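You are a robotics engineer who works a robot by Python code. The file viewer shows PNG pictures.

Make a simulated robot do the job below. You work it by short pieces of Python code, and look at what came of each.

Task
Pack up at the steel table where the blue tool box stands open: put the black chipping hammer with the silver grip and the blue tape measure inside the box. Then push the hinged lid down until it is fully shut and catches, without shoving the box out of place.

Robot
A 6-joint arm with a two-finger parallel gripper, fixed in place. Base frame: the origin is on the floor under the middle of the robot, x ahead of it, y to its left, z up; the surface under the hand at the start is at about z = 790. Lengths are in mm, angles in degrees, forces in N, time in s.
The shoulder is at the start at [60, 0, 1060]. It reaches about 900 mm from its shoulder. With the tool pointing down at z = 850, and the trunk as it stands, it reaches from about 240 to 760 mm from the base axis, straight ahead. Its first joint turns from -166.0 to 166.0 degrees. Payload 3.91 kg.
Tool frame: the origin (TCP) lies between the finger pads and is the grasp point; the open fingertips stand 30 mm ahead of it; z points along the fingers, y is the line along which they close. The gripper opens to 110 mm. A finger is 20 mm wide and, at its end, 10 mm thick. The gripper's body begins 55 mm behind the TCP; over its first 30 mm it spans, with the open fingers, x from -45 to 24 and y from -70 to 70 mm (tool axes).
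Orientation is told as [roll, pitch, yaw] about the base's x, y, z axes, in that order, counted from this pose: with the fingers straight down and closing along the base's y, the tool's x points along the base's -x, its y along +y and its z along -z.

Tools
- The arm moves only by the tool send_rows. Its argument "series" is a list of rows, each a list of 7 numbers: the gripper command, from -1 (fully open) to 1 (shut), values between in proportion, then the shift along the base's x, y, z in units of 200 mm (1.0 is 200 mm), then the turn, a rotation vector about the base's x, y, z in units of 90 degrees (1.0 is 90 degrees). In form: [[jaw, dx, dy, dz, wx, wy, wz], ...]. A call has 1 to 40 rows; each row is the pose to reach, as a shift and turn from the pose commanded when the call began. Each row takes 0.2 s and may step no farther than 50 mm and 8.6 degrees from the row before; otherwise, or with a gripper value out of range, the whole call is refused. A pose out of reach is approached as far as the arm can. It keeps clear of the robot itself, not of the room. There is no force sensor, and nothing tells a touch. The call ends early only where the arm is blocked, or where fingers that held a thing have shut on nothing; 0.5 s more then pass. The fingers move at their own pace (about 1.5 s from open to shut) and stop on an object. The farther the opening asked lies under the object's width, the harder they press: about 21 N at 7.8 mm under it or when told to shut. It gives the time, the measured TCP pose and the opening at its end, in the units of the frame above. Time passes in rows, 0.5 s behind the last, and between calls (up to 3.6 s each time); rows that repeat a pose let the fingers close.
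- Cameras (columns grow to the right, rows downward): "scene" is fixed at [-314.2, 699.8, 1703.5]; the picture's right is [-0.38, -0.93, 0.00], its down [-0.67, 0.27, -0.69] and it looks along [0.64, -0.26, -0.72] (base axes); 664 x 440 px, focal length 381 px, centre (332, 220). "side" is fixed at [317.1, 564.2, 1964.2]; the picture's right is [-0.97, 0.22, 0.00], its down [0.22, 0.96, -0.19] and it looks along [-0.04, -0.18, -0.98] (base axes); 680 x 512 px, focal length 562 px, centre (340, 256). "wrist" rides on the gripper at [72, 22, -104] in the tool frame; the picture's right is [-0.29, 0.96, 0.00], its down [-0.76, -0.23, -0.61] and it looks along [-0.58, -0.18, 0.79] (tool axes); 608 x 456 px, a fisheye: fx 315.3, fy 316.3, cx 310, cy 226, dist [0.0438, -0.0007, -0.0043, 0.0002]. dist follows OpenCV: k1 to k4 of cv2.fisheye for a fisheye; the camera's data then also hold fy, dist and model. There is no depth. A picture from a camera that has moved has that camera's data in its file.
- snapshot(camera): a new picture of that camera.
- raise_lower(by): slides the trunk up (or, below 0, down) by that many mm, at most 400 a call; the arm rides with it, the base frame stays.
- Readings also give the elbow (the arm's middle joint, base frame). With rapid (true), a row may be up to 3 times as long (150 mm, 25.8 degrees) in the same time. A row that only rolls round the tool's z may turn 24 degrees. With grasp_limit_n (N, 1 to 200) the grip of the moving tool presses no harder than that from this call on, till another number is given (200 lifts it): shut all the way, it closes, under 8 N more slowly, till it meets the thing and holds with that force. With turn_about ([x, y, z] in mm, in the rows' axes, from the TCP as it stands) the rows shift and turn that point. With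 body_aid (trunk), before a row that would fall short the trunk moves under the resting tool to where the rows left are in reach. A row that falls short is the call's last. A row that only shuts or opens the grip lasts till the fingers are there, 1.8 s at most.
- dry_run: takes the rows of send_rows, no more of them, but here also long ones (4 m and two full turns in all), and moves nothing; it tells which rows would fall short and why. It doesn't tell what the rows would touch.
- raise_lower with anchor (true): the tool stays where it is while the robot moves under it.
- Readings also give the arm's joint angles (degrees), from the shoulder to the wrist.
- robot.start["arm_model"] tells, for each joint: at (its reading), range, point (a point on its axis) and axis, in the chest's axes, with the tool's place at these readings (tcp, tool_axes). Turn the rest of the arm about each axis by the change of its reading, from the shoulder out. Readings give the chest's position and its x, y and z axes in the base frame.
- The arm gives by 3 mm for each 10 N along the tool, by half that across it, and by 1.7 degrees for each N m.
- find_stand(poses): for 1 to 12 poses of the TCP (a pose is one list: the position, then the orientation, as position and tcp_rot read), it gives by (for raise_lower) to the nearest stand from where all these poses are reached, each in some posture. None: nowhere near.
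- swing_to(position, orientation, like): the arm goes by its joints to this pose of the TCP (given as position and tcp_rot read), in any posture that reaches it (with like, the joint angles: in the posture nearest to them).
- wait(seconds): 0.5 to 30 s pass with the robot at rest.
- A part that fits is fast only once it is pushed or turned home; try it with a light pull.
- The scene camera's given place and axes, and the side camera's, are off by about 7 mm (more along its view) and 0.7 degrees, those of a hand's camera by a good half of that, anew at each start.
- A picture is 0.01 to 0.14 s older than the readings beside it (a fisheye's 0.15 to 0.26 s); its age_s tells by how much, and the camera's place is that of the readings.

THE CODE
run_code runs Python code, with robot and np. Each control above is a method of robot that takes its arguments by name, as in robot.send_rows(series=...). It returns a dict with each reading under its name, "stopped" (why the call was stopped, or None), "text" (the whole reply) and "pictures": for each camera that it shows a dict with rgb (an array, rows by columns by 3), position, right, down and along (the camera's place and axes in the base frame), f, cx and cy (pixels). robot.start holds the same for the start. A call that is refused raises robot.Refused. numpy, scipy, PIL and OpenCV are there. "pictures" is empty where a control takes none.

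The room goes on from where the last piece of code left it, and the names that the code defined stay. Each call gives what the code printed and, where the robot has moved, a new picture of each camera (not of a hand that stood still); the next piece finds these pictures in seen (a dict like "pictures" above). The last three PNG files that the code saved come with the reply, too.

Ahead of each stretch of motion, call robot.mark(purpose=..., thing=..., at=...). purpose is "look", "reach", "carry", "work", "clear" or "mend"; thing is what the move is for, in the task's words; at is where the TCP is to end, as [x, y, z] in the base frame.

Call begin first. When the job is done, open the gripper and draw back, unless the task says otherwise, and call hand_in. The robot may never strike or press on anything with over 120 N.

Request:
begin()

```text
The code runs in /workdir/runs/start0.
time_s: 0.0
position: [36.4, 361.6, 1291.2]
tcp_rot: [0.0, -0.1, 0.1]
grip_width: 110.1
joint angles: [-93.7, 9.6, 0.0, 62.6, 0.0, 107.7, 93.6]
elbow: [55.4, 29.3, 1422.6]
trunk travel left (down, up): [-500.0, 90.0]
chest position: [-0.3, 1.3, 1059.0]
chest axes: [[1.0, 0.0, 0.0003], [0.0, 1.0, -0.0011], [-0.0003, 0.0011, 1.0]]
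at 0 s; pictures: scene, wrist, side
```

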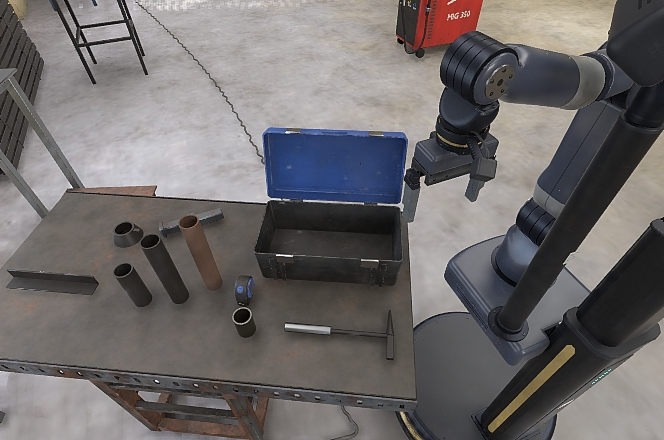

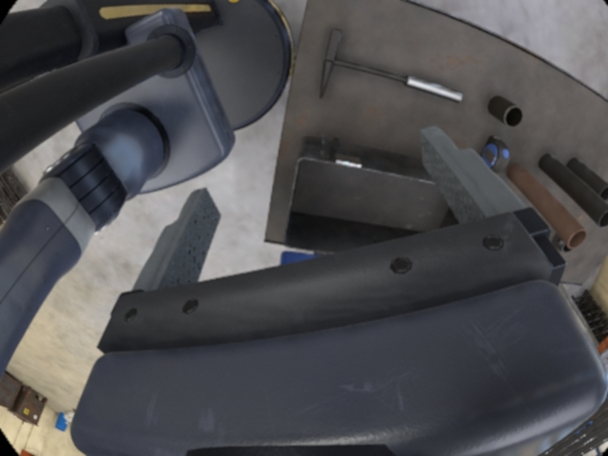

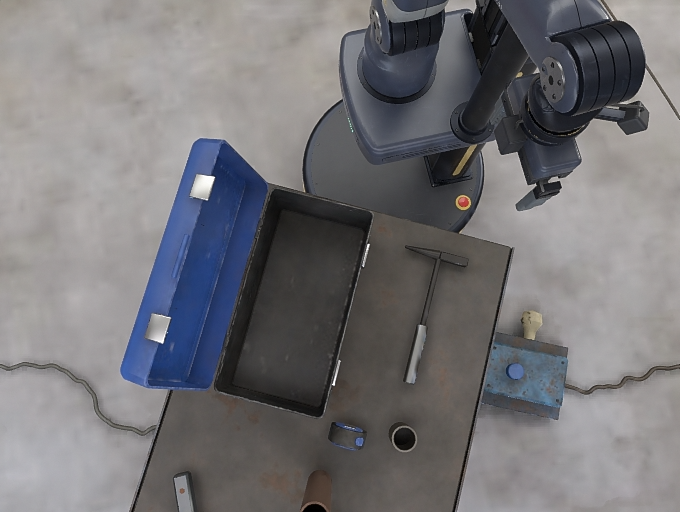

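```python
import cv2, json
from PIL import Image
S=robot.start
for k,v in S.items():
    if k!='pictures': print(k, v)
for c,p in S['pictures'].items():
    print(c,{k:(v if k!='rgb' else v.shape) for k,v in p.items()})
def crop(p,box,s,name):
    im=Image.fromarray(p['rgb']).crop(box)
    im=im.resize((int(im.width*s),int(im.height*s)),Image.LANCZOS); im.save(name)
P=S['pictures']
crop(P['side'],(100,120,540,512),3,'a.png')
crop(P['scene'],(130,110,450,400),4,'b.png')
crop(P['wrist'],(250,0,608,280),3.5,'c.png')
```

```text
stopped None
text time_s: 0.0
position: [36.4, 361.6, 1291.2]
tcp_rot: [0.0, -0.1, 0.1]
grip_width: 110.1
joint angles: [-93.7, 9.6, 0.0, 62.6, 0.0, 107.7, 93.6]
elbow: [55.4, 29.3, 1422.6]
trunk travel left (down, up): [-500.0, 90.0]
chest position: [-0.3, 1.3, 1059.0]
chest axes: [[1.0, 0.0, 0.0003], [0.0, 1.0, -0.0011], [-0.0003, 0.0011, 1.0]]
time_s 0.0
position [36.4, 361.6, 1291.2]
tcp_rot [0.0, -0.1, 0.1]
grip_width 110.1
joint angles [-93.7, 9.6, 0.0, 62.6, 0.0, 107.7, 93.6]
elbow [55.4, 29.3, 1422.6]
trunk travel left (down, up) [-500.0, 90.0]
chest position [-0.3, 1.3, 1059.0]
chest axes [[1.0, 0.0, 0.0003], [0.0, 1.0, -0.0011], [-0.0003, 0.0011, 1.0]]
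arm_model {'at': [-93.71, 9.64, 0.0, 62.6, -0.03, 107.72, 93.56], 'range': [[-164.0, 164.0], [-84.0, 118.0], [0.0, 0.0], [2.0, 152.0], [-164.0, 164.0], [-115.0, 115.0], [-172.0, 172.0]], 'point': [[60.3, -1.0, -165.5], [60.3, -1.2, 0.1], [59.2, 17.0, 107.8], [58.4, 29.8, 364.1], [51.2, 141.1, 368.4], [37.2, 358.1, 438.3], [37.2, 358.3, 368.3]], 'axis': [[-0.0003, 0.0011, -1.0], [-0.9979, -0.0647, 0.0003], [0.0, 0.0, 0.0], [-0.9979, -0.0647, 0.0003], [-0.0615, 0.95, 0.306], [-0.9979, -0.0645, -0.0003], [0.0001, 0.0018, -1.0]], 'slides': [False, False, False, False, False, False, False], 'tcp': [37.2, 358.5, 233.3], 'tool_axes': [[-1.0, -0.0023, -0.0002], [-0.0023, 1.0, 0.0018], [0.0001, 0.0018, -1.0]]}
scene {'position': array([-314.2,  699.8, 1703.5]), 'right': array([-0.3758, -0.9267,  0.    ]), 'down': array([-0.6691,  0.2713, -0.6918]), 'along': array([ 0.6411, -0.26  , -0.7221]), 'f': 380.6, 'cx': 332.0, 'cy': 220.0, 'age_s': 0.09, 'rgb': (440, 664, 3)}
wrist {'position': array([ -35.6,  383.1, 1395.4]), 'right': array([2.881e-01, 9.576e-01, 1.000e-04]), 'down': array([ 0.7594, -0.2285,  0.6092]), 'along': array([ 0.5834, -0.1755, -0.793 ]), 'f': 315.3, 'cx': 310.0, 'cy': 226.0, 'fy': 316.3, 'dist': array([ 0.0438, -0.0007, -0.0043,  0.0002]), 'model': 'fisheye', 'age_s': 0.235, 'rgb': (456, 608, 3)}
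side {'position': array([ 317.1,  564.2, 1964.2]), 'right': array([-0.9745,  0.2243,  0.    ]), 'down': array([ 0.2203,  0.9571, -0.1884]), 'along': array([-0.0423, -0.1836, -0.9821]), 'f': 561.7, 'cx': 340.0, 'cy': 256.0, 'age_s': 0.092, 'rgb': (512, 680, 3)}
at 0 s; pictures: a.png, b.png, c.png
```

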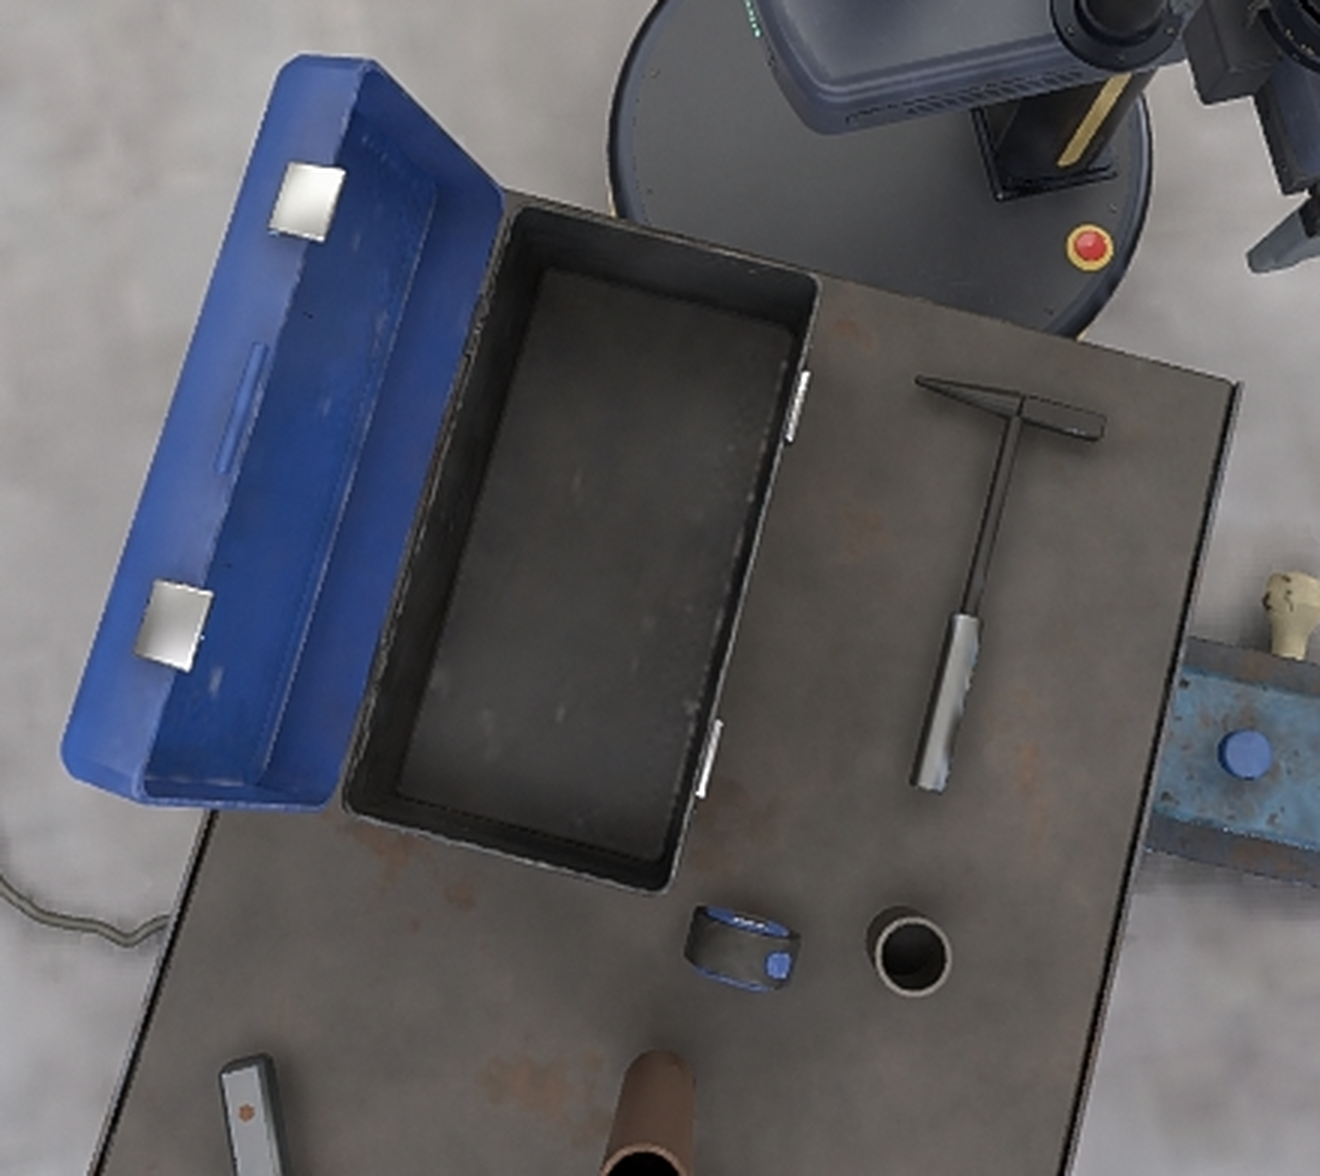

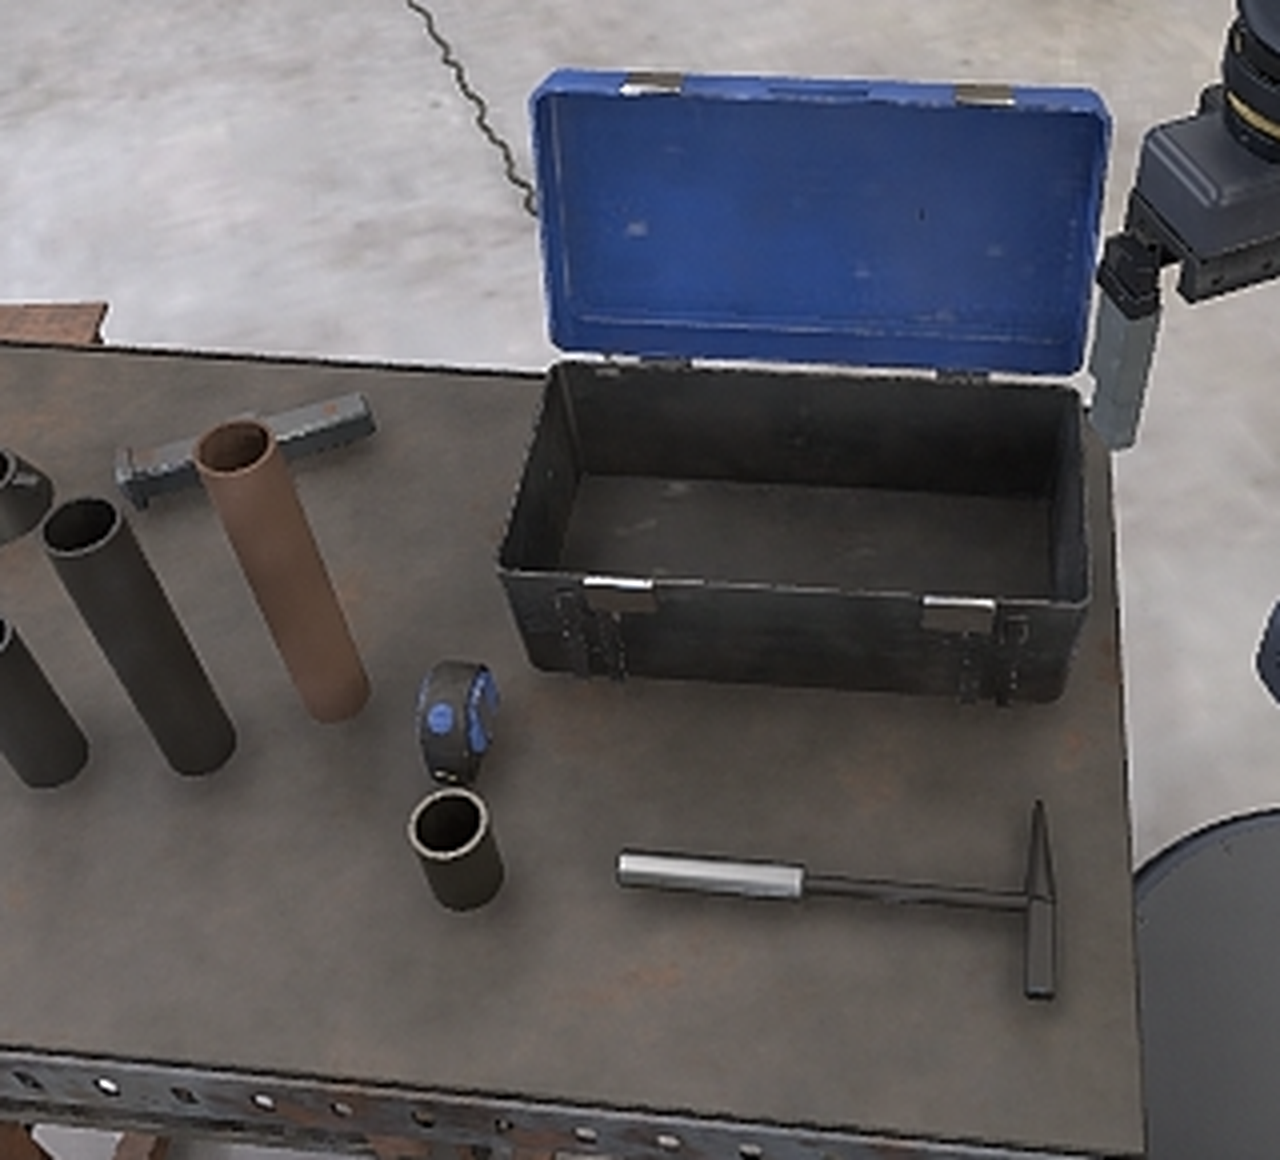

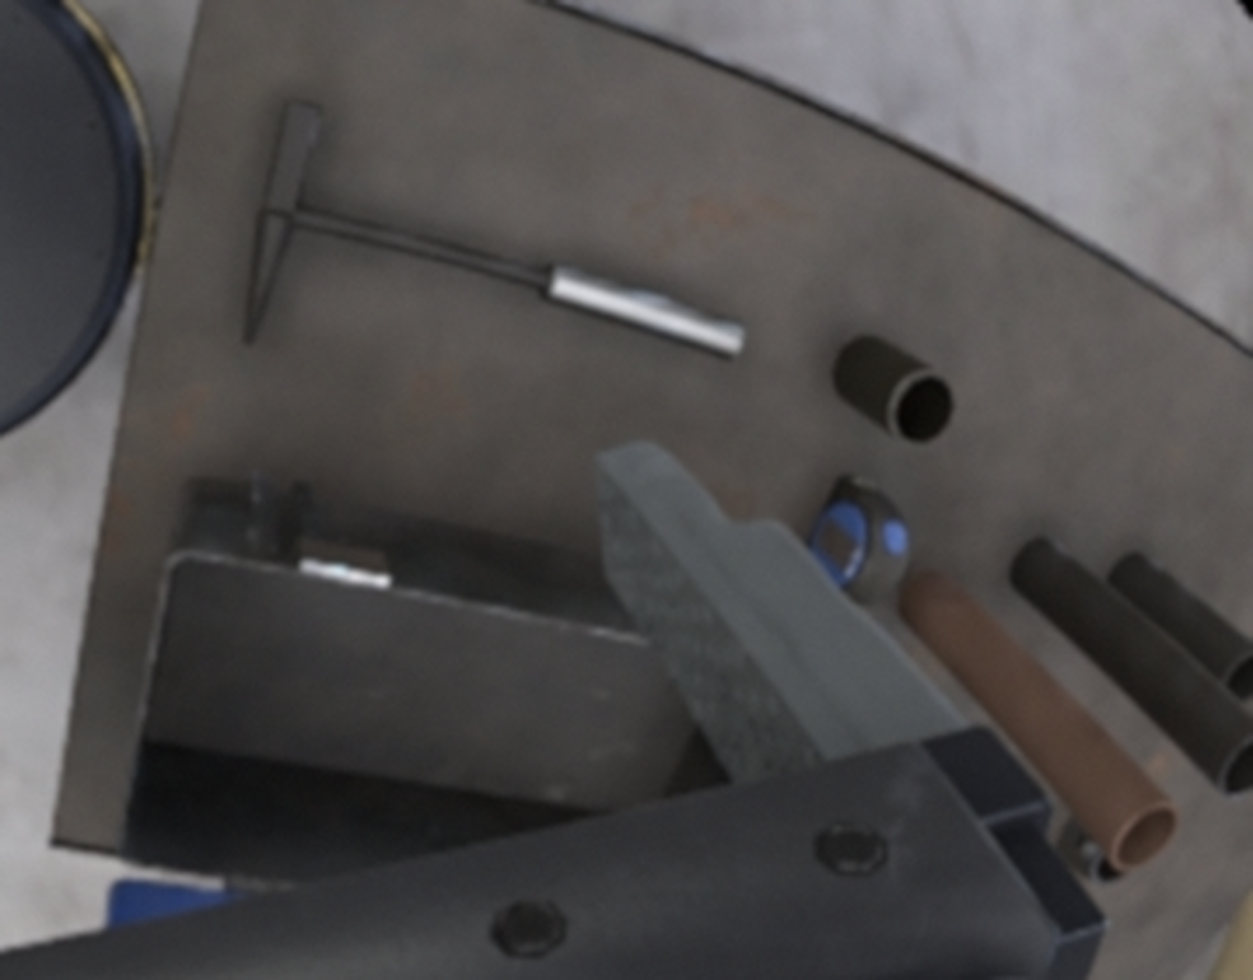

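```python
from scipy.spatial.transform import Rotation as Rot
np.set_printoptions(precision=1,suppress=True)
def ray(p,uv):
    u,v=uv
    if p.get('model')=='fisheye':
        K=np.array([[p['f'],0,p['cx']],[0,p['fy'],p['cy']],[0,0,1.]])
        xy=cv2.fisheye.undistortPoints(np.array([[[u,v]]],float),K,np.array(p['dist'],float))[0,0]
    else: xy=((u-p['cx'])/p['f'],(v-p['cy'])/p['f'])
    d=np.array(p['right'])*xy[0]+np.array(p['down'])*xy[1]+np.array(p['along'])
    return np.array(p['position'],float),d/np.linalg.norm(d)
def proj(p,X):
    X=np.atleast_2d(np.array(X,float))-np.array(p['position'])
    c=np.stack([X@np.array(p['right']),X@np.array(p['down']),X@np.array(p['along'])],1)
    if p.get('model')=='fisheye':
        r=np.hypot(c[:,0],c[:,1]); th=np.arctan2(r,c[:,2]); k=p['dist']
        td=th*(1+k[0]*th**2+k[1]*th**4+k[2]*th**6+k[3]*th**8)
        return np.stack([p['cx']+p['f']*td*c[:,0]/r,p['cy']+p['fy']*td*c[:,1]/r],1)
    return np.stack([p['cx']+p['f']*c[:,0]/c[:,2],p['cy']+p['f']*c[:,1]/c[:,2]],1)
def onz(p,uv,z):
    o,d=ray(p,uv); return o+d*(z-o[2])/d[2]
def tri(obs):
    A=np.zeros((3,3));b=np.zeros(3);R=[]
    for p,uv in obs:
        o,d=ray(p,uv);M=np.eye(3)-np.outer(d,d);A+=M;b+=M@o;R.append((M,o))
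    X=np.linalg.solve(A,b)
    return X,np.array([np.linalg.norm(M@(X-o)) for M,o in R])
sd=lambda x,y:(P['side'],(100+x/3-.5,120+y/3-.5))
sc=lambda x,y:(P['scene'],(130+x/4-.5,110+y/4-.5))
wr=lambda x,y:(P['wrist'],(250+x/3.5-.5,y/3.5-.5))
pts={
'ham tip':[sd(917,380),sc(1039,799),wr(249,343)],
'ham chisel':[sd(1103,427),sc(1040,995),wr(305,104)],
'ham joint':[sd(1020,405),sc(1041,897),wr(277,212)],
'grip start':[sd(966,616),sc(803,882),wr(551,282)],
'grip end':[sd(929,789),sc(618,868),wr(741,340)],
'latch1 a':[sd(806,372),sc(995,604),wr(302,566)],
'latch1 b':[sd(790,441),sc(923,601),wr(390,581)],
'latch2 a':[sd(718,721),sc(653,584)],
'latch2 b':[sd(700,797),sc(584,581)],
'rim FR':[sd(822,277),sc(1090,606),wr(172,551)],
'rim FL':[sd(668,895),sc(497,571)],
'rim BR':[sd(518,203),sc(1084,386)],
'rim BL':[sd(340,812),sc(551,363)],
'floor BR':[sd(545,268),sc(1052,499)],
'floor BL':[sd(398,792),sc(582,474)],
'tape btn':[sd(778,965),sc(440,718),wr(895,536)],
'pipe top':[sd(912,955),sc(449,822),wr(921,406)],
'rust top':[sd(647,1185),sc(236,447),wr(1144,836)],
'table c':[sd(1240,383),sc(1143,1150)],
'lidlatch1':[sd(308,202),sc(985,93)],
'lidlatch2':[sd(174,625),sc(654,82)],
}
for k,o in pts.items(): print(k,*tri(o))
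```

```text
ham tip [123.8 355.8 791.9] [2.6 3.1 5.3]
ham chisel [  4.6 418.9 792.7] [2.4 1.2 3.3]
ham joint [ 57.7 390.2 797.6] [3.1 2.9 5.5]
grip start [130.9 525.7 788.4] [3.1 2.  4.6]
grip end [185.5 634.  790.2] [2.9 1.2 3.8]
latch1 a [211.1 354.8 900.7] [1.9 3.2 4.8]
latch1 b [232.  396.3 899.3] [1.7 3.2 4.4]
latch2 a [317.6 557.1 898.4] [0.4 0.4]
latch2 b [338.8 599.3 897. ] [0.2 0.2]
rim FR [186.2 295.6 899.1] [2.1 3.7 5.2]
rim FL [370.8 651.8 895.3] [0.1 0.1]
rim BR [370.1 201.3 906.5] [1.1 1.1]
rim BL [558.2 560.3 893.8] [2.2 2.2]
floor BR [367.3 213.7 787.3] [0.4 0.4]
floor BL [542.4 554.2 779.9] [0.8 0.8]
tape btn [312.9 715.8 831.9] [1.7 1.6 3.1]
pipe top [227.5 727.8 839.9] [2.2 2.2 4. ]
rust top [ 405.6  781.5 1034.7] [2.5 1.7 1. ]
table c [-97.4 407.4 791.6] [1.6 1.6]
lidlatch1 [ 467.5  251.5 1117.3] [2.1 2.1]
lidlatch2 [ 574.2  453.5 1111. ] [3.1 3.1]
at 0 s; pictures: none, as the robot has not moved
```

```python
R0=np.diag([-1.,1,-1])
def toolR(rpy): return Rot.from_euler('xyz',rpy,degrees=True).as_matrix()@R0
def T2B(r,pts): return np.array(r['position'])+np.atleast_2d(pts)@toolR(r['tcp_rot']).T
def show(p,box,s,name,pts=None,lines=None,gain=1.0,gamma=1.0):
    a=p['rgb'].astype(float)/255
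    a=np.clip(gain*a**gamma,0,1)
    im=Image.fromarray((a*255).astype(np.uint8)).crop(box)
    im=np.array(im.resize((int(im.width*s),int(im.height*s)),Image.BICUBIC))
    f=lambda X:((proj(p,X)+.5-np.array(box[:2]))*s)
    if pts is not None:
        for q in f(pts): cv2.circle(im,tuple(int(round(v)) for v in q),3,(255,0,0),-1)
    if lines is not None:
        for L in lines:
            L=np.array(L,float)
            Q=np.concatenate([np.linspace(L[i],L[i+1],12) for i in range(len(L)-1)])
            cv2.polylines(im,[np.round(f(Q)).astype(np.int32)],False,(0,255,0),1,cv2.LINE_AA)
    Image.fromarray(im).save(name)
tips=np.array([[x,s*y,30] for s in(1,-1) for x in(-10,10) for y in (55,65)],float)
show(P['side'],(480,60,670,230),6,'a.png',T2B(S,tips))
show(P['scene'],(385,110,515,235),8,'b.png',T2B(S,tips))
show(P['wrist'],(100,100,580,360),2.8,'c.png',T2B(S,tips))
```

```text
at 0 s; pictures: a.png, b.png, c.png
```

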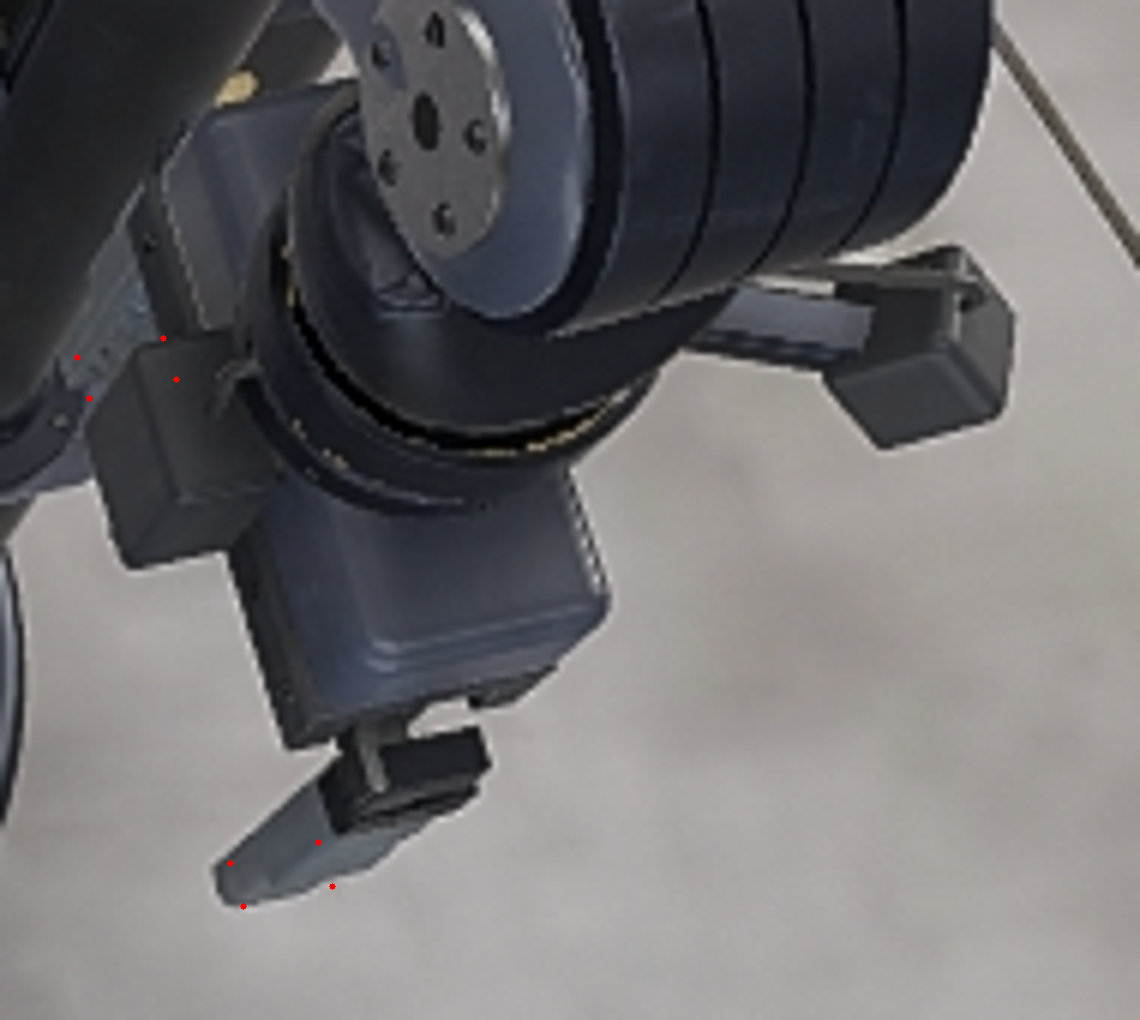

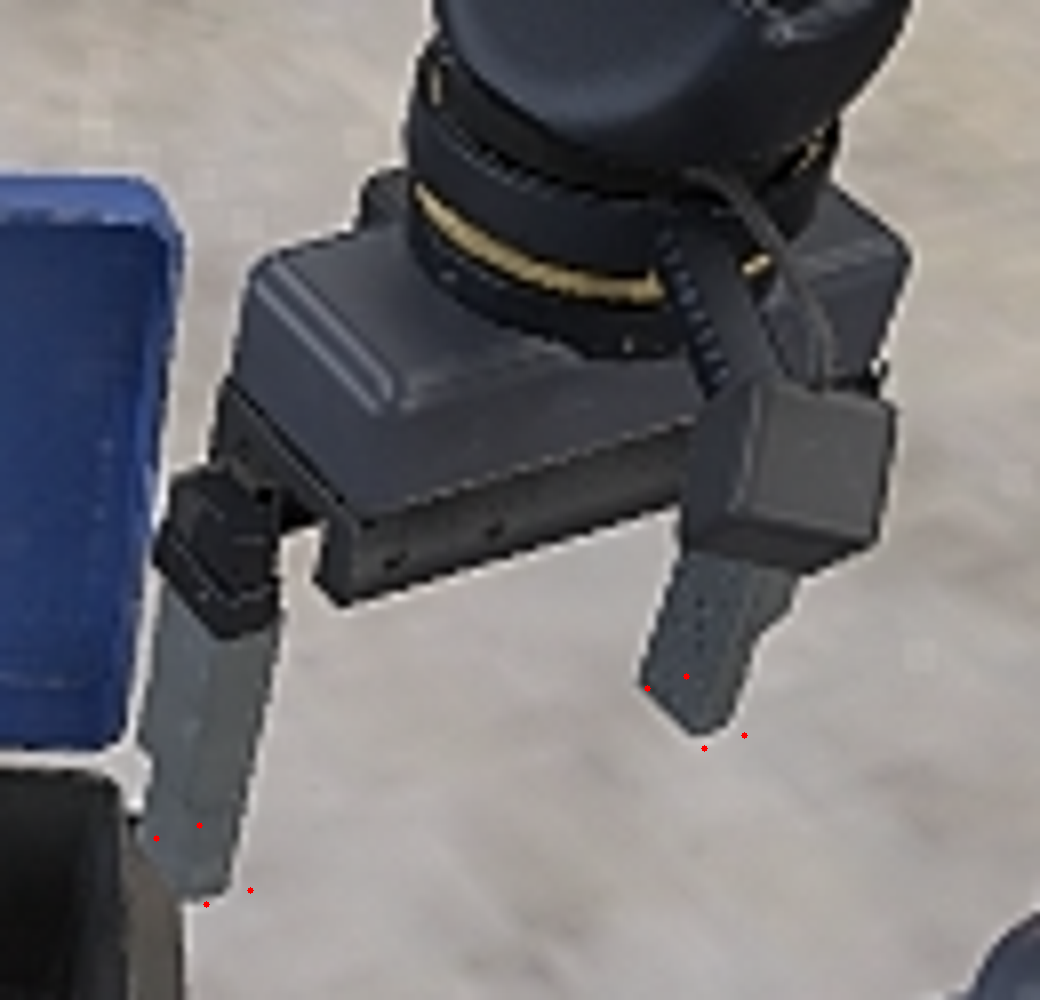

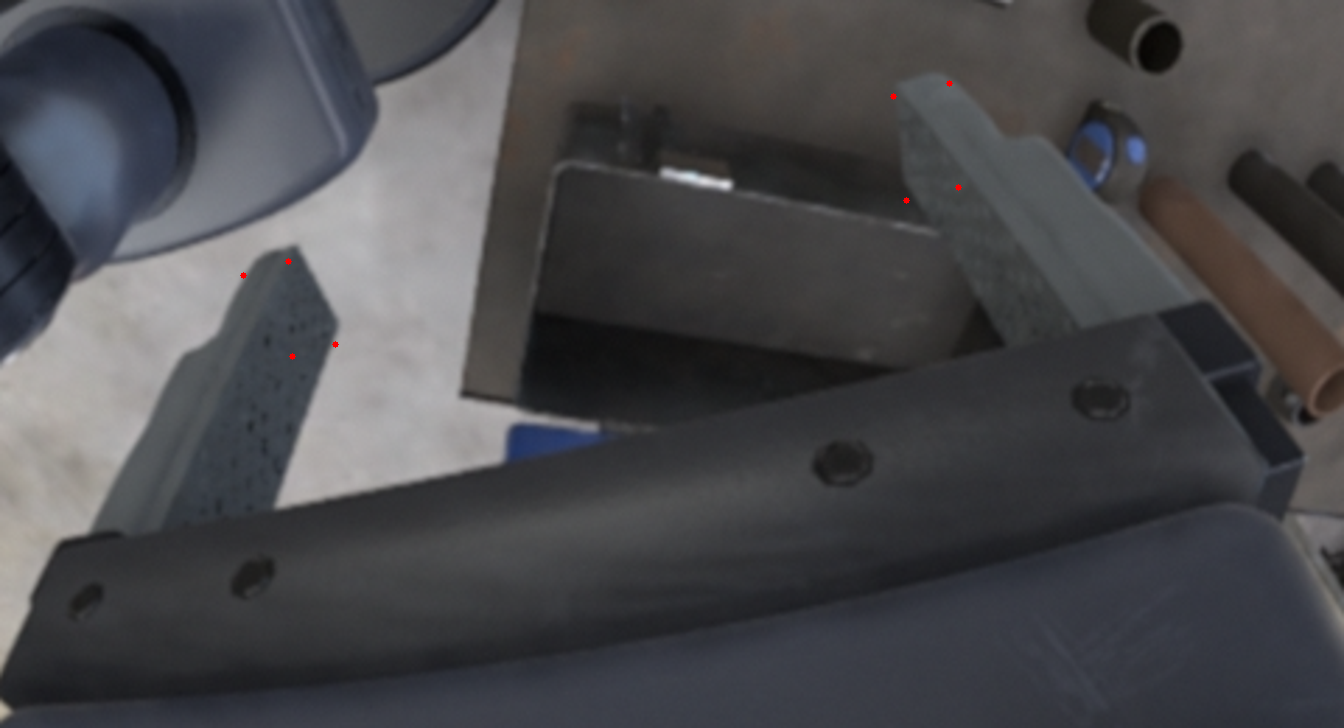

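```python
from scipy.optimize import least_squares
for c in P: P[c]['name']=c
CI={'scene':0,'side':1,'wrist':2}
def adj(p,par):
    q=dict(p); v=par[6*CI[p['name']]:][:6]
    A=np.stack([p['right'],p['down'],p['along']],1)
    U,_,Vt=np.linalg.svd(A);A=U@Vt
    q['position']=np.array(p['position'])+A@v[:3]
    B=A@Rot.from_rotvec(np.radians(v[3:])).as_matrix()
    q['right'],q['down'],q['along']=B.T
    return q
def px(p,box,s): return lambda x,y:(p,(box[0]+x/s-.5,box[1]+y/s-.5))
w2=px(P['wrist'],(100,100),2.8); s2=px(P['scene'],(385,110),8); d2=px(P['side'],(480,60),6)
known=[(T2B(S,[9.5,55,30])[0],w2(897,85),1.5),(T2B(S,[-9.5,55,30])[0],w2(908,187),1.5),(T2B(S,[9.5,-55,30])[0],w2(297,246),1.5),(T2B(S,[-9.5,-55,30])[0],w2(339,327),1.5),
(T2B(S,[9.5,55,30])[0],s2(230,893),1),(T2B(S,[-9.5,-55,30])[0],s2(641,686),1),(T2B(S,[9.5,-55,30])[0],s2(697,738),1),
(T2B(S,[-9.5,55,30])[0],d2(214,868),1),(T2B(S,[-9.5,64,30])[0],d2(224,906),1)]
levels=[['latch1 a','latch1 b','latch2 a','latch2 b'],['rim FR','rim FL','rim BR','rim BL'],['lidlatch1','lidlatch2'],['floor BR','floor BL']]
loose={'rim FR':1.2,'rim FL':1.2,'rim BR':1.5,'rim BL':1.5,'rust top':2,'table c':1.5,'lidlatch1':1.,'lidlatch2':1.,'floor BR':1.2,'floor BL':1.2,'grip start':1,'grip end':1}
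def BA():
    names=list(pts); X0=np.array([tri(pts[k])[0] for k in names])
    def res(x):
        par=x[:18]; X=x[18:].reshape(-1,3); r=[]; cache={}
        def A(p):
            if id(p) not in cache: cache[id(p)]=adj(p,par)
            return cache[id(p)]
        r+=list(par/np.array([4,4,7,.45,.45,.45]*2+[2.3,2.3,3.5,.25,.25,.25]))
        for k,Xi in zip(names,X):
            for p,uv in pts[k]: r+=list((proj(A(p),Xi)[0]-uv)/loose.get(k,.6))
        for Xi,(p,uv),s in known: r+=list((proj(A(p),Xi)[0]-uv)/s)
        for L in levels:
            z=np.array([X[names.index(k),2] for k in L]); r+=list((z-z.mean())/.3)
        return np.array(r)
    s=least_squares(res,np.r_[np.zeros(18),X0.ravel()],loss='soft_l1',f_scale=2)
    cov=np.linalg.inv(s.jac.T@s.jac); sg=np.sqrt(np.diag(cov))[18:].reshape(-1,3)
    print('cost',s.cost,len(s.fun)-len(s.x)); print(np.round(s.x[:18].reshape(3,6),2).tolist())
    return s.x[:18],dict(zip(names,s.x[18:].reshape(-1,3))),dict(zip(names,sg))
par,X,sg=BA()
for k in X: print(k,X[k],sg[k])
show(P['side'],(290,385,430,512),8,'a.png',gamma=.7)
show(P['scene'],(205,250,295,345),11,'b.png',gamma=.7)
show(P['wrist'],(460,85,550,195),9,'c.png',gamma=.7)
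```

```text
cost 10.087915198820859 73
[[1.55, -2.87, 1.21, -0.22, 0.08, 0.41], [2.86, 0.14, 3.68, 0.06, 0.16, -0.12], [-1.18, 2.26, -1.29, -0.2, 0.07, -0.12]]
ham tip [121.2 356.1 797.1] [2.1 1.8 6.4]
ham chisel [  3.1 418.7 797. ] [1.8 1.6 6.4]
ham joint [ 55.6 390.  801.5] [1.8 1.6 6.3]
grip start [128.3 524.9 795.1] [2.5 2.1 6.9]
grip end [182.3 632.  798.3] [2.8 2.7 6.6]
latch1 a [207.7 355.1 905.9] [2.2 1.5 4.4]
latch1 b [227.9 396.2 905.9] [2.4 1.5 4.4]
latch2 a [311.1 556.5 905.9] [3.  2.1 4.4]
latch2 b [331.8 598.4 905.9] [3.2 2.3 4.4]
rim FR [182.8 296.2 904.4] [2.6 2.3 5.5]
rim FL [363.5 650.3 904.3] [3.9 3.1 5.5]
rim BR [364.8 201.6 904.4] [4.3 3.8 5.5]
rim BL [547.7 558.9 904.3] [5.5 3.4 5.5]
floor BR [361.  214.8 788.8] [4.4 4.  8.6]
floor BL [532.9 553.4 788.8] [5.8 3.2 8.6]
tape btn [308.  712.8 840.9] [3.3 3.  5.4]
pipe top [223.7 725.  847.6] [2.7 3.  5.3]
rust top [ 398.9  776.5 1042.9] [4.5 4.1 5.8]
table c [-100.7  408.7  796.7] [2.8 3.2 9.5]
lidlatch1 [ 461.6  250.6 1116.2] [4.1 3.  4.7]
lidlatch2 [ 565.2  452.5 1116.2] [4.9 2.5 4.7]
at 0 s; pictures: a.png, b.png, c.png
```

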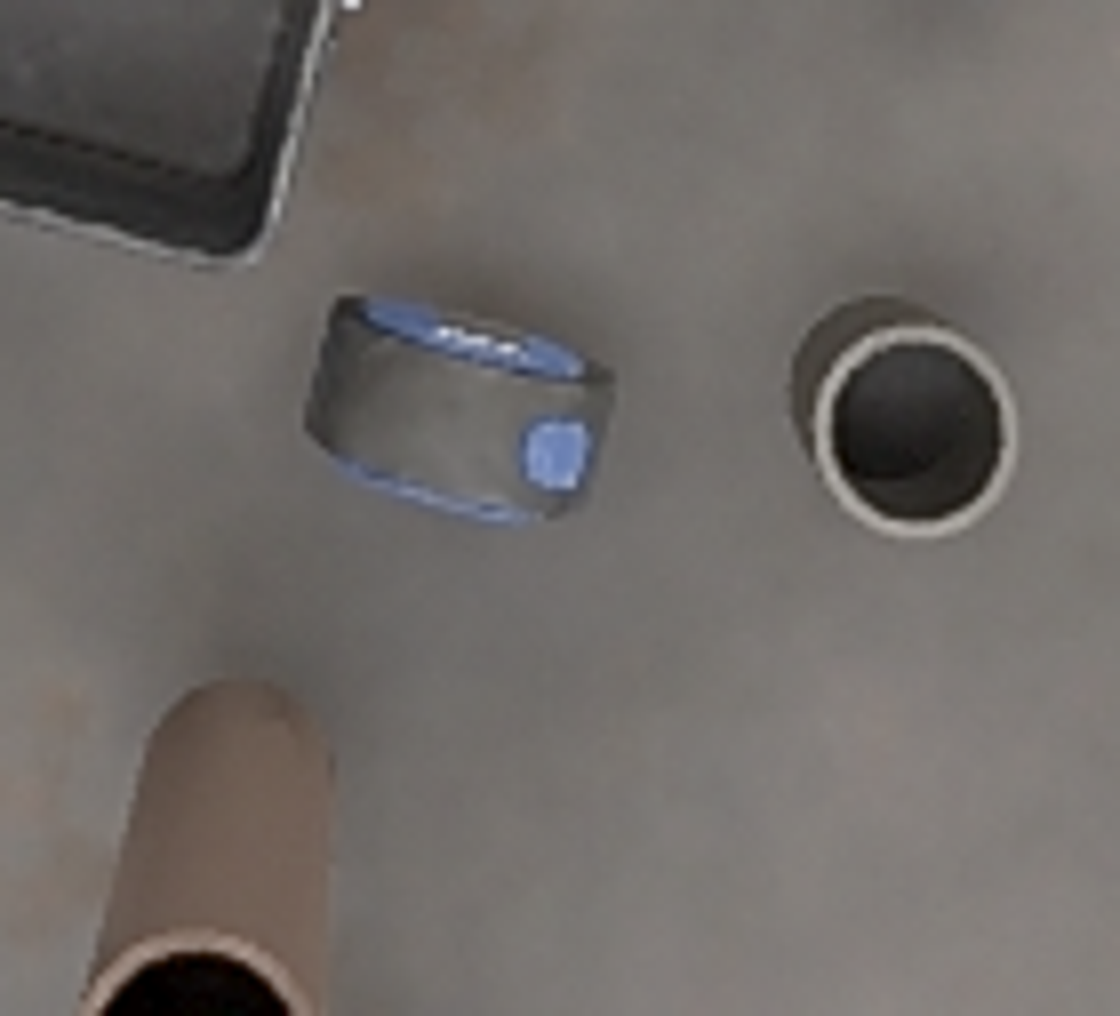

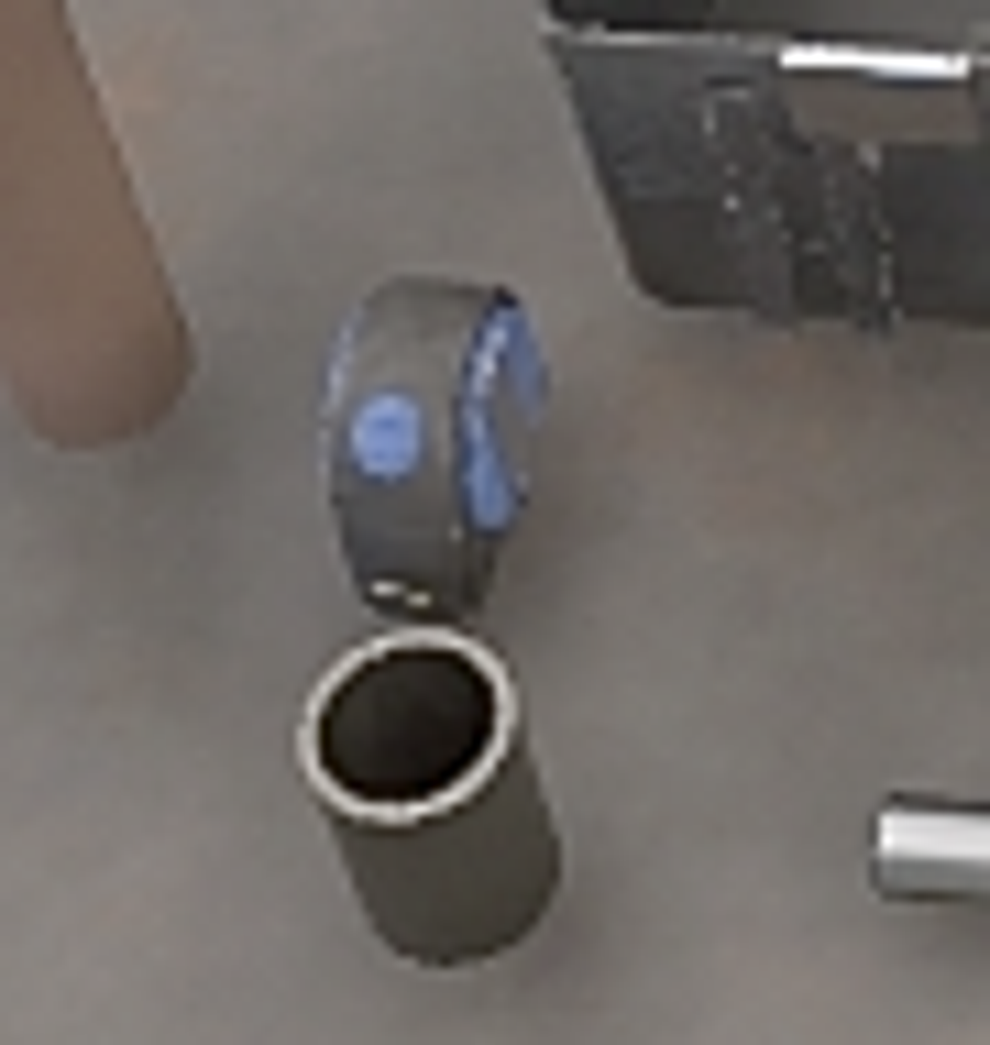

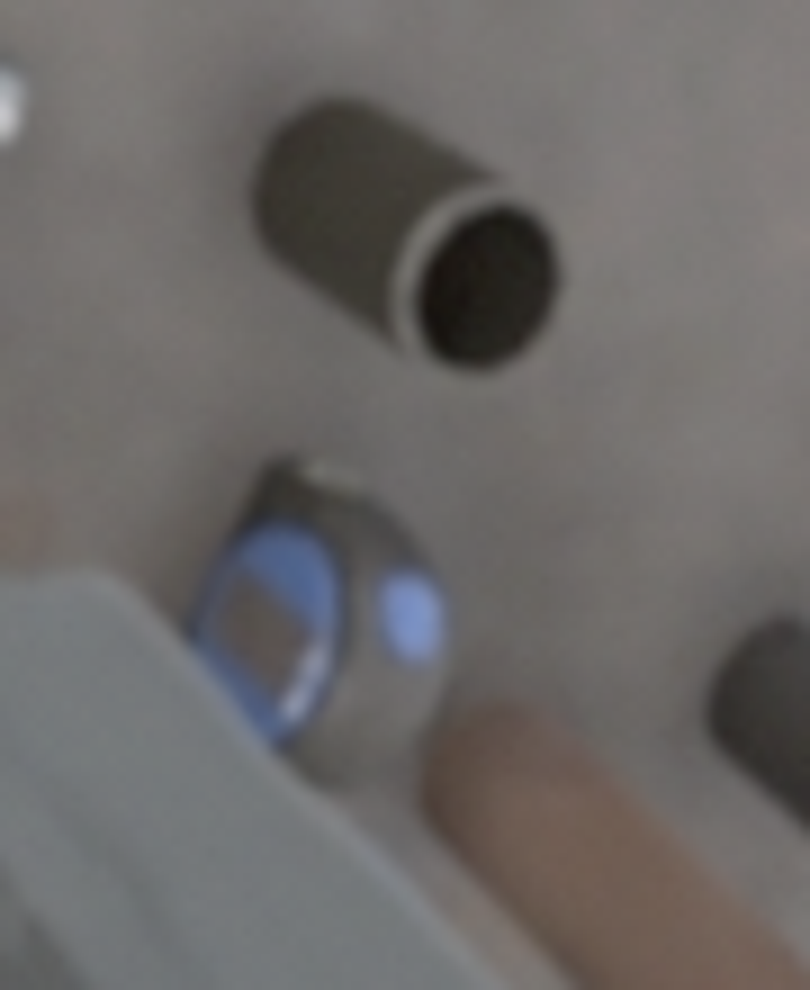

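```python
from scipy.interpolate import PchipInterpolator
from scipy.ndimage import gaussian_filter1d
st={'p':np.array(S['position'],float),'R':Rot.from_euler('xyz',S['tcp_rot'],degrees=True),'w':110.}
jaw=lambda w:float(np.clip(1-2*w/110,-1,1))
def Ry(y): return Rot.from_euler('z',y,degrees=True)
def plan(wps,step=42,ang=7.5,ramp=2.0):
    ps=[st['p']]+[np.array(w[0],float) for w in wps]; Rs=[st['R']]+[w[1] for w in wps]; ws=[st['w']]+[w[2] for w in wps]
    rv=[(R*st['R'].inv()).as_rotvec(degrees=True) for R in Rs]
    t=[0]
    for i in range(1,len(ps)):
        sp=wps[i-1][3] if len(wps[i-1])>3 else step
        t.append(t[-1]+max(np.linalg.norm(ps[i]-ps[i-1])/sp,np.degrees((Rs[i]*Rs[i-1].inv()).magnitude())/ang,1e-3))
    F=PchipInterpolator(t,np.c_[np.array(ps),np.array(rv),ws])
    n=int(np.ceil(t[-1]+ramp))
    while True:
        k=np.arange(n)+.5; v=np.minimum(1,np.minimum(k,n-k)/max(ramp,.5)); s=np.cumsum(v)/v.sum()*t[-1]
        Q=F(np.r_[0,s]); RR=Rot.from_rotvec(Q[:,3:6],degrees=True)
        if np.linalg.norm(np.diff(Q[:,:3],axis=0),axis=1).max()<49 and np.degrees((RR[1:]*RR[:-1].inv()).magnitude()).max()<8.4: break
        n+=1
    return [(q[:3],Rot.from_rotvec(q[3:6],degrees=True)*st['R'],q[6]) for q in Q[1:]]
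def rows(path): return [[jaw(w)]+list(map(float,(p-st['p'])/200))+list(map(float,(R*st['R'].inv()).as_rotvec(degrees=True)/90)) for p,R,w in path]
def go(path,**kw):
    global last
    r=robot.send_rows(series=rows(path),**kw); last=r
    st['p'],st['R'],st['w']=np.array(path[-1][0],float),path[-1][1],path[-1][2]
    print(r['text']); print('stopped',r['stopped'],'cmd',st['p'],st['R'].as_euler('xyz',degrees=True))
    return r
def dry(path): print(robot.dry_run(series=rows(path))['text'])
hd=(X['grip end']-X['ham joint'])[:2]; hd/=np.linalg.norm(hd); hy=np.degrees(np.arctan2(hd[1],hd[0])); print(hy)
g=X['ham joint'][:2]+92*hd; print(g)
path=plan([([g[0]-3,g[1]-6,1010],Ry(hy-4),52),([*g,890],Ry(hy),48)])
print(len(path)); d=robot.dry_run(series=rows(path)); print(d)
```

```text
62.374650166142665
[ 98.3 471.5]
16
{'stopped': None, 'text': 'every row is in reach', 'every row is in reach': '', 'pictures': {}}
at 0 s; pictures: scene, wrist, side
```

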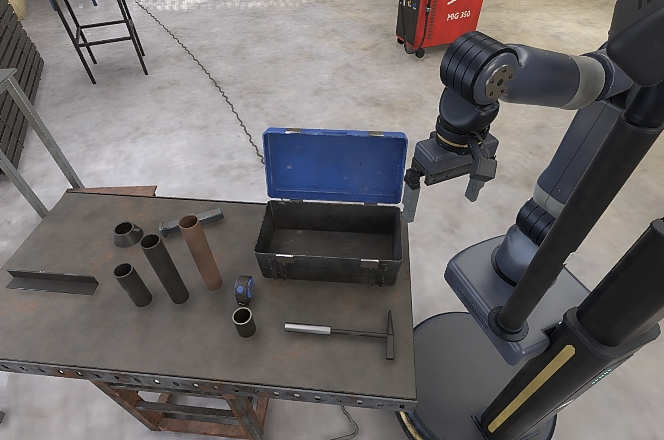

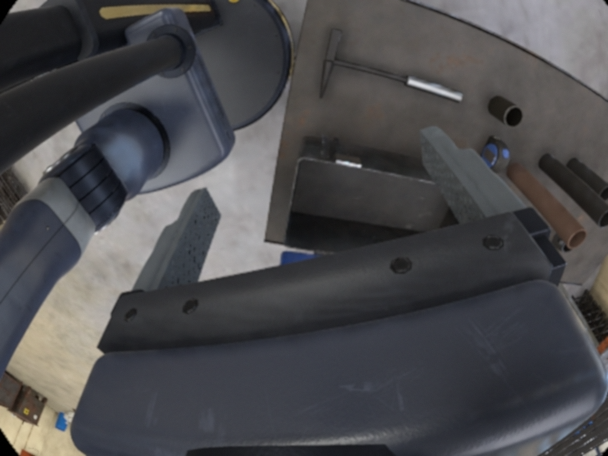

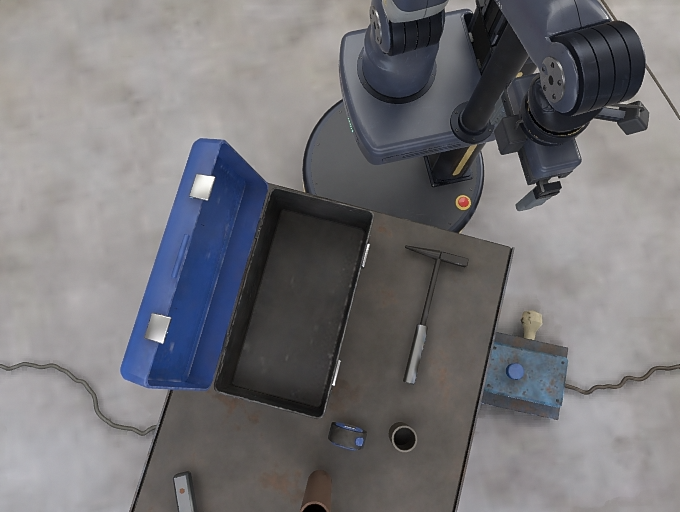

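```python
robot.mark(purpose='reach',thing='black chipping hammer',at=[float(g[0]),float(g[1]),821.])
r1=go(path)
```

```text
time_s: 4.2
position: [98.9, 469.3, 892.1]
tcp_rot: [0.0, 0.1, 62.3]
grip_width: 47.3
joint angles: [-85.3, 44.6, 0.0, 86.3, 0.1, 49.1, 22.8]
elbow: [79.8, 232.1, 1341.8]
joints allow a turn about the tool's z of: [150.0, -190.0]
trunk travel left (down, up): [-500.0, 90.0]
chest position: [-0.2, 1.8, 1059.0]
chest axes: [[1.0, 0.0, 0.0002], [0.0, 1.0, -0.0016], [-0.0002, 0.0016, 1.0]]
stopped None cmd [ 98.3 471.5 890. ] [ 0.   0.  62.4]
at 4 s; pictures: scene, wrist, side
```

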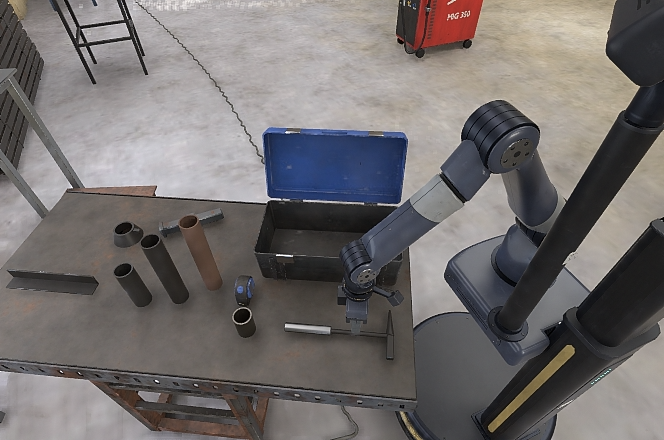

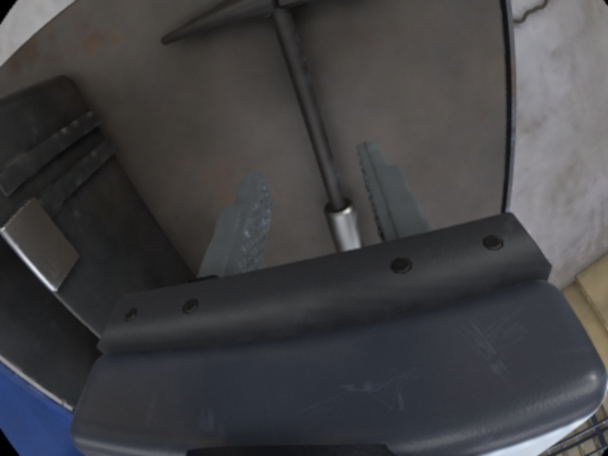

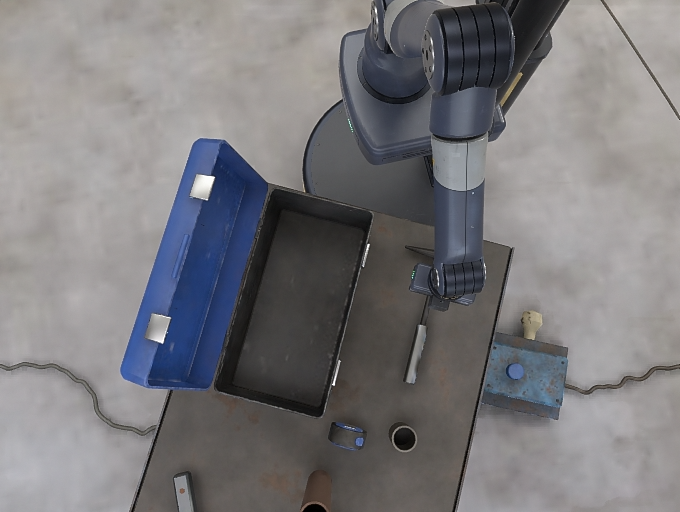

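```python
def grab():
    Q={c:dict(p) for c,p in seen.items()}
    for c in Q: Q[c]['name']=c
    return Q
P1=grab()
allX=np.array(list(X.values()))
show(adj(P1['wrist'],par),(0,0,440,300),3.2,'a.png',allX,gamma=.65)
def tipsw(w): return np.array([[x,s*y,30] for s in(1,-1) for x in(-9.5,9.5) for y in (w/2,w/2+9)],float)
show(adj(P1['scene'],par),(270,235,420,370),8,'b.png',np.r_[T2B(r1,tipsw(47.3)),allX],gamma=.65)
show(adj(P['wrist'],par),(280,15,480,185),6,'c.png',allX,gamma=.65)
```

```text
at 4 s; pictures: a.png, b.png, c.png
```

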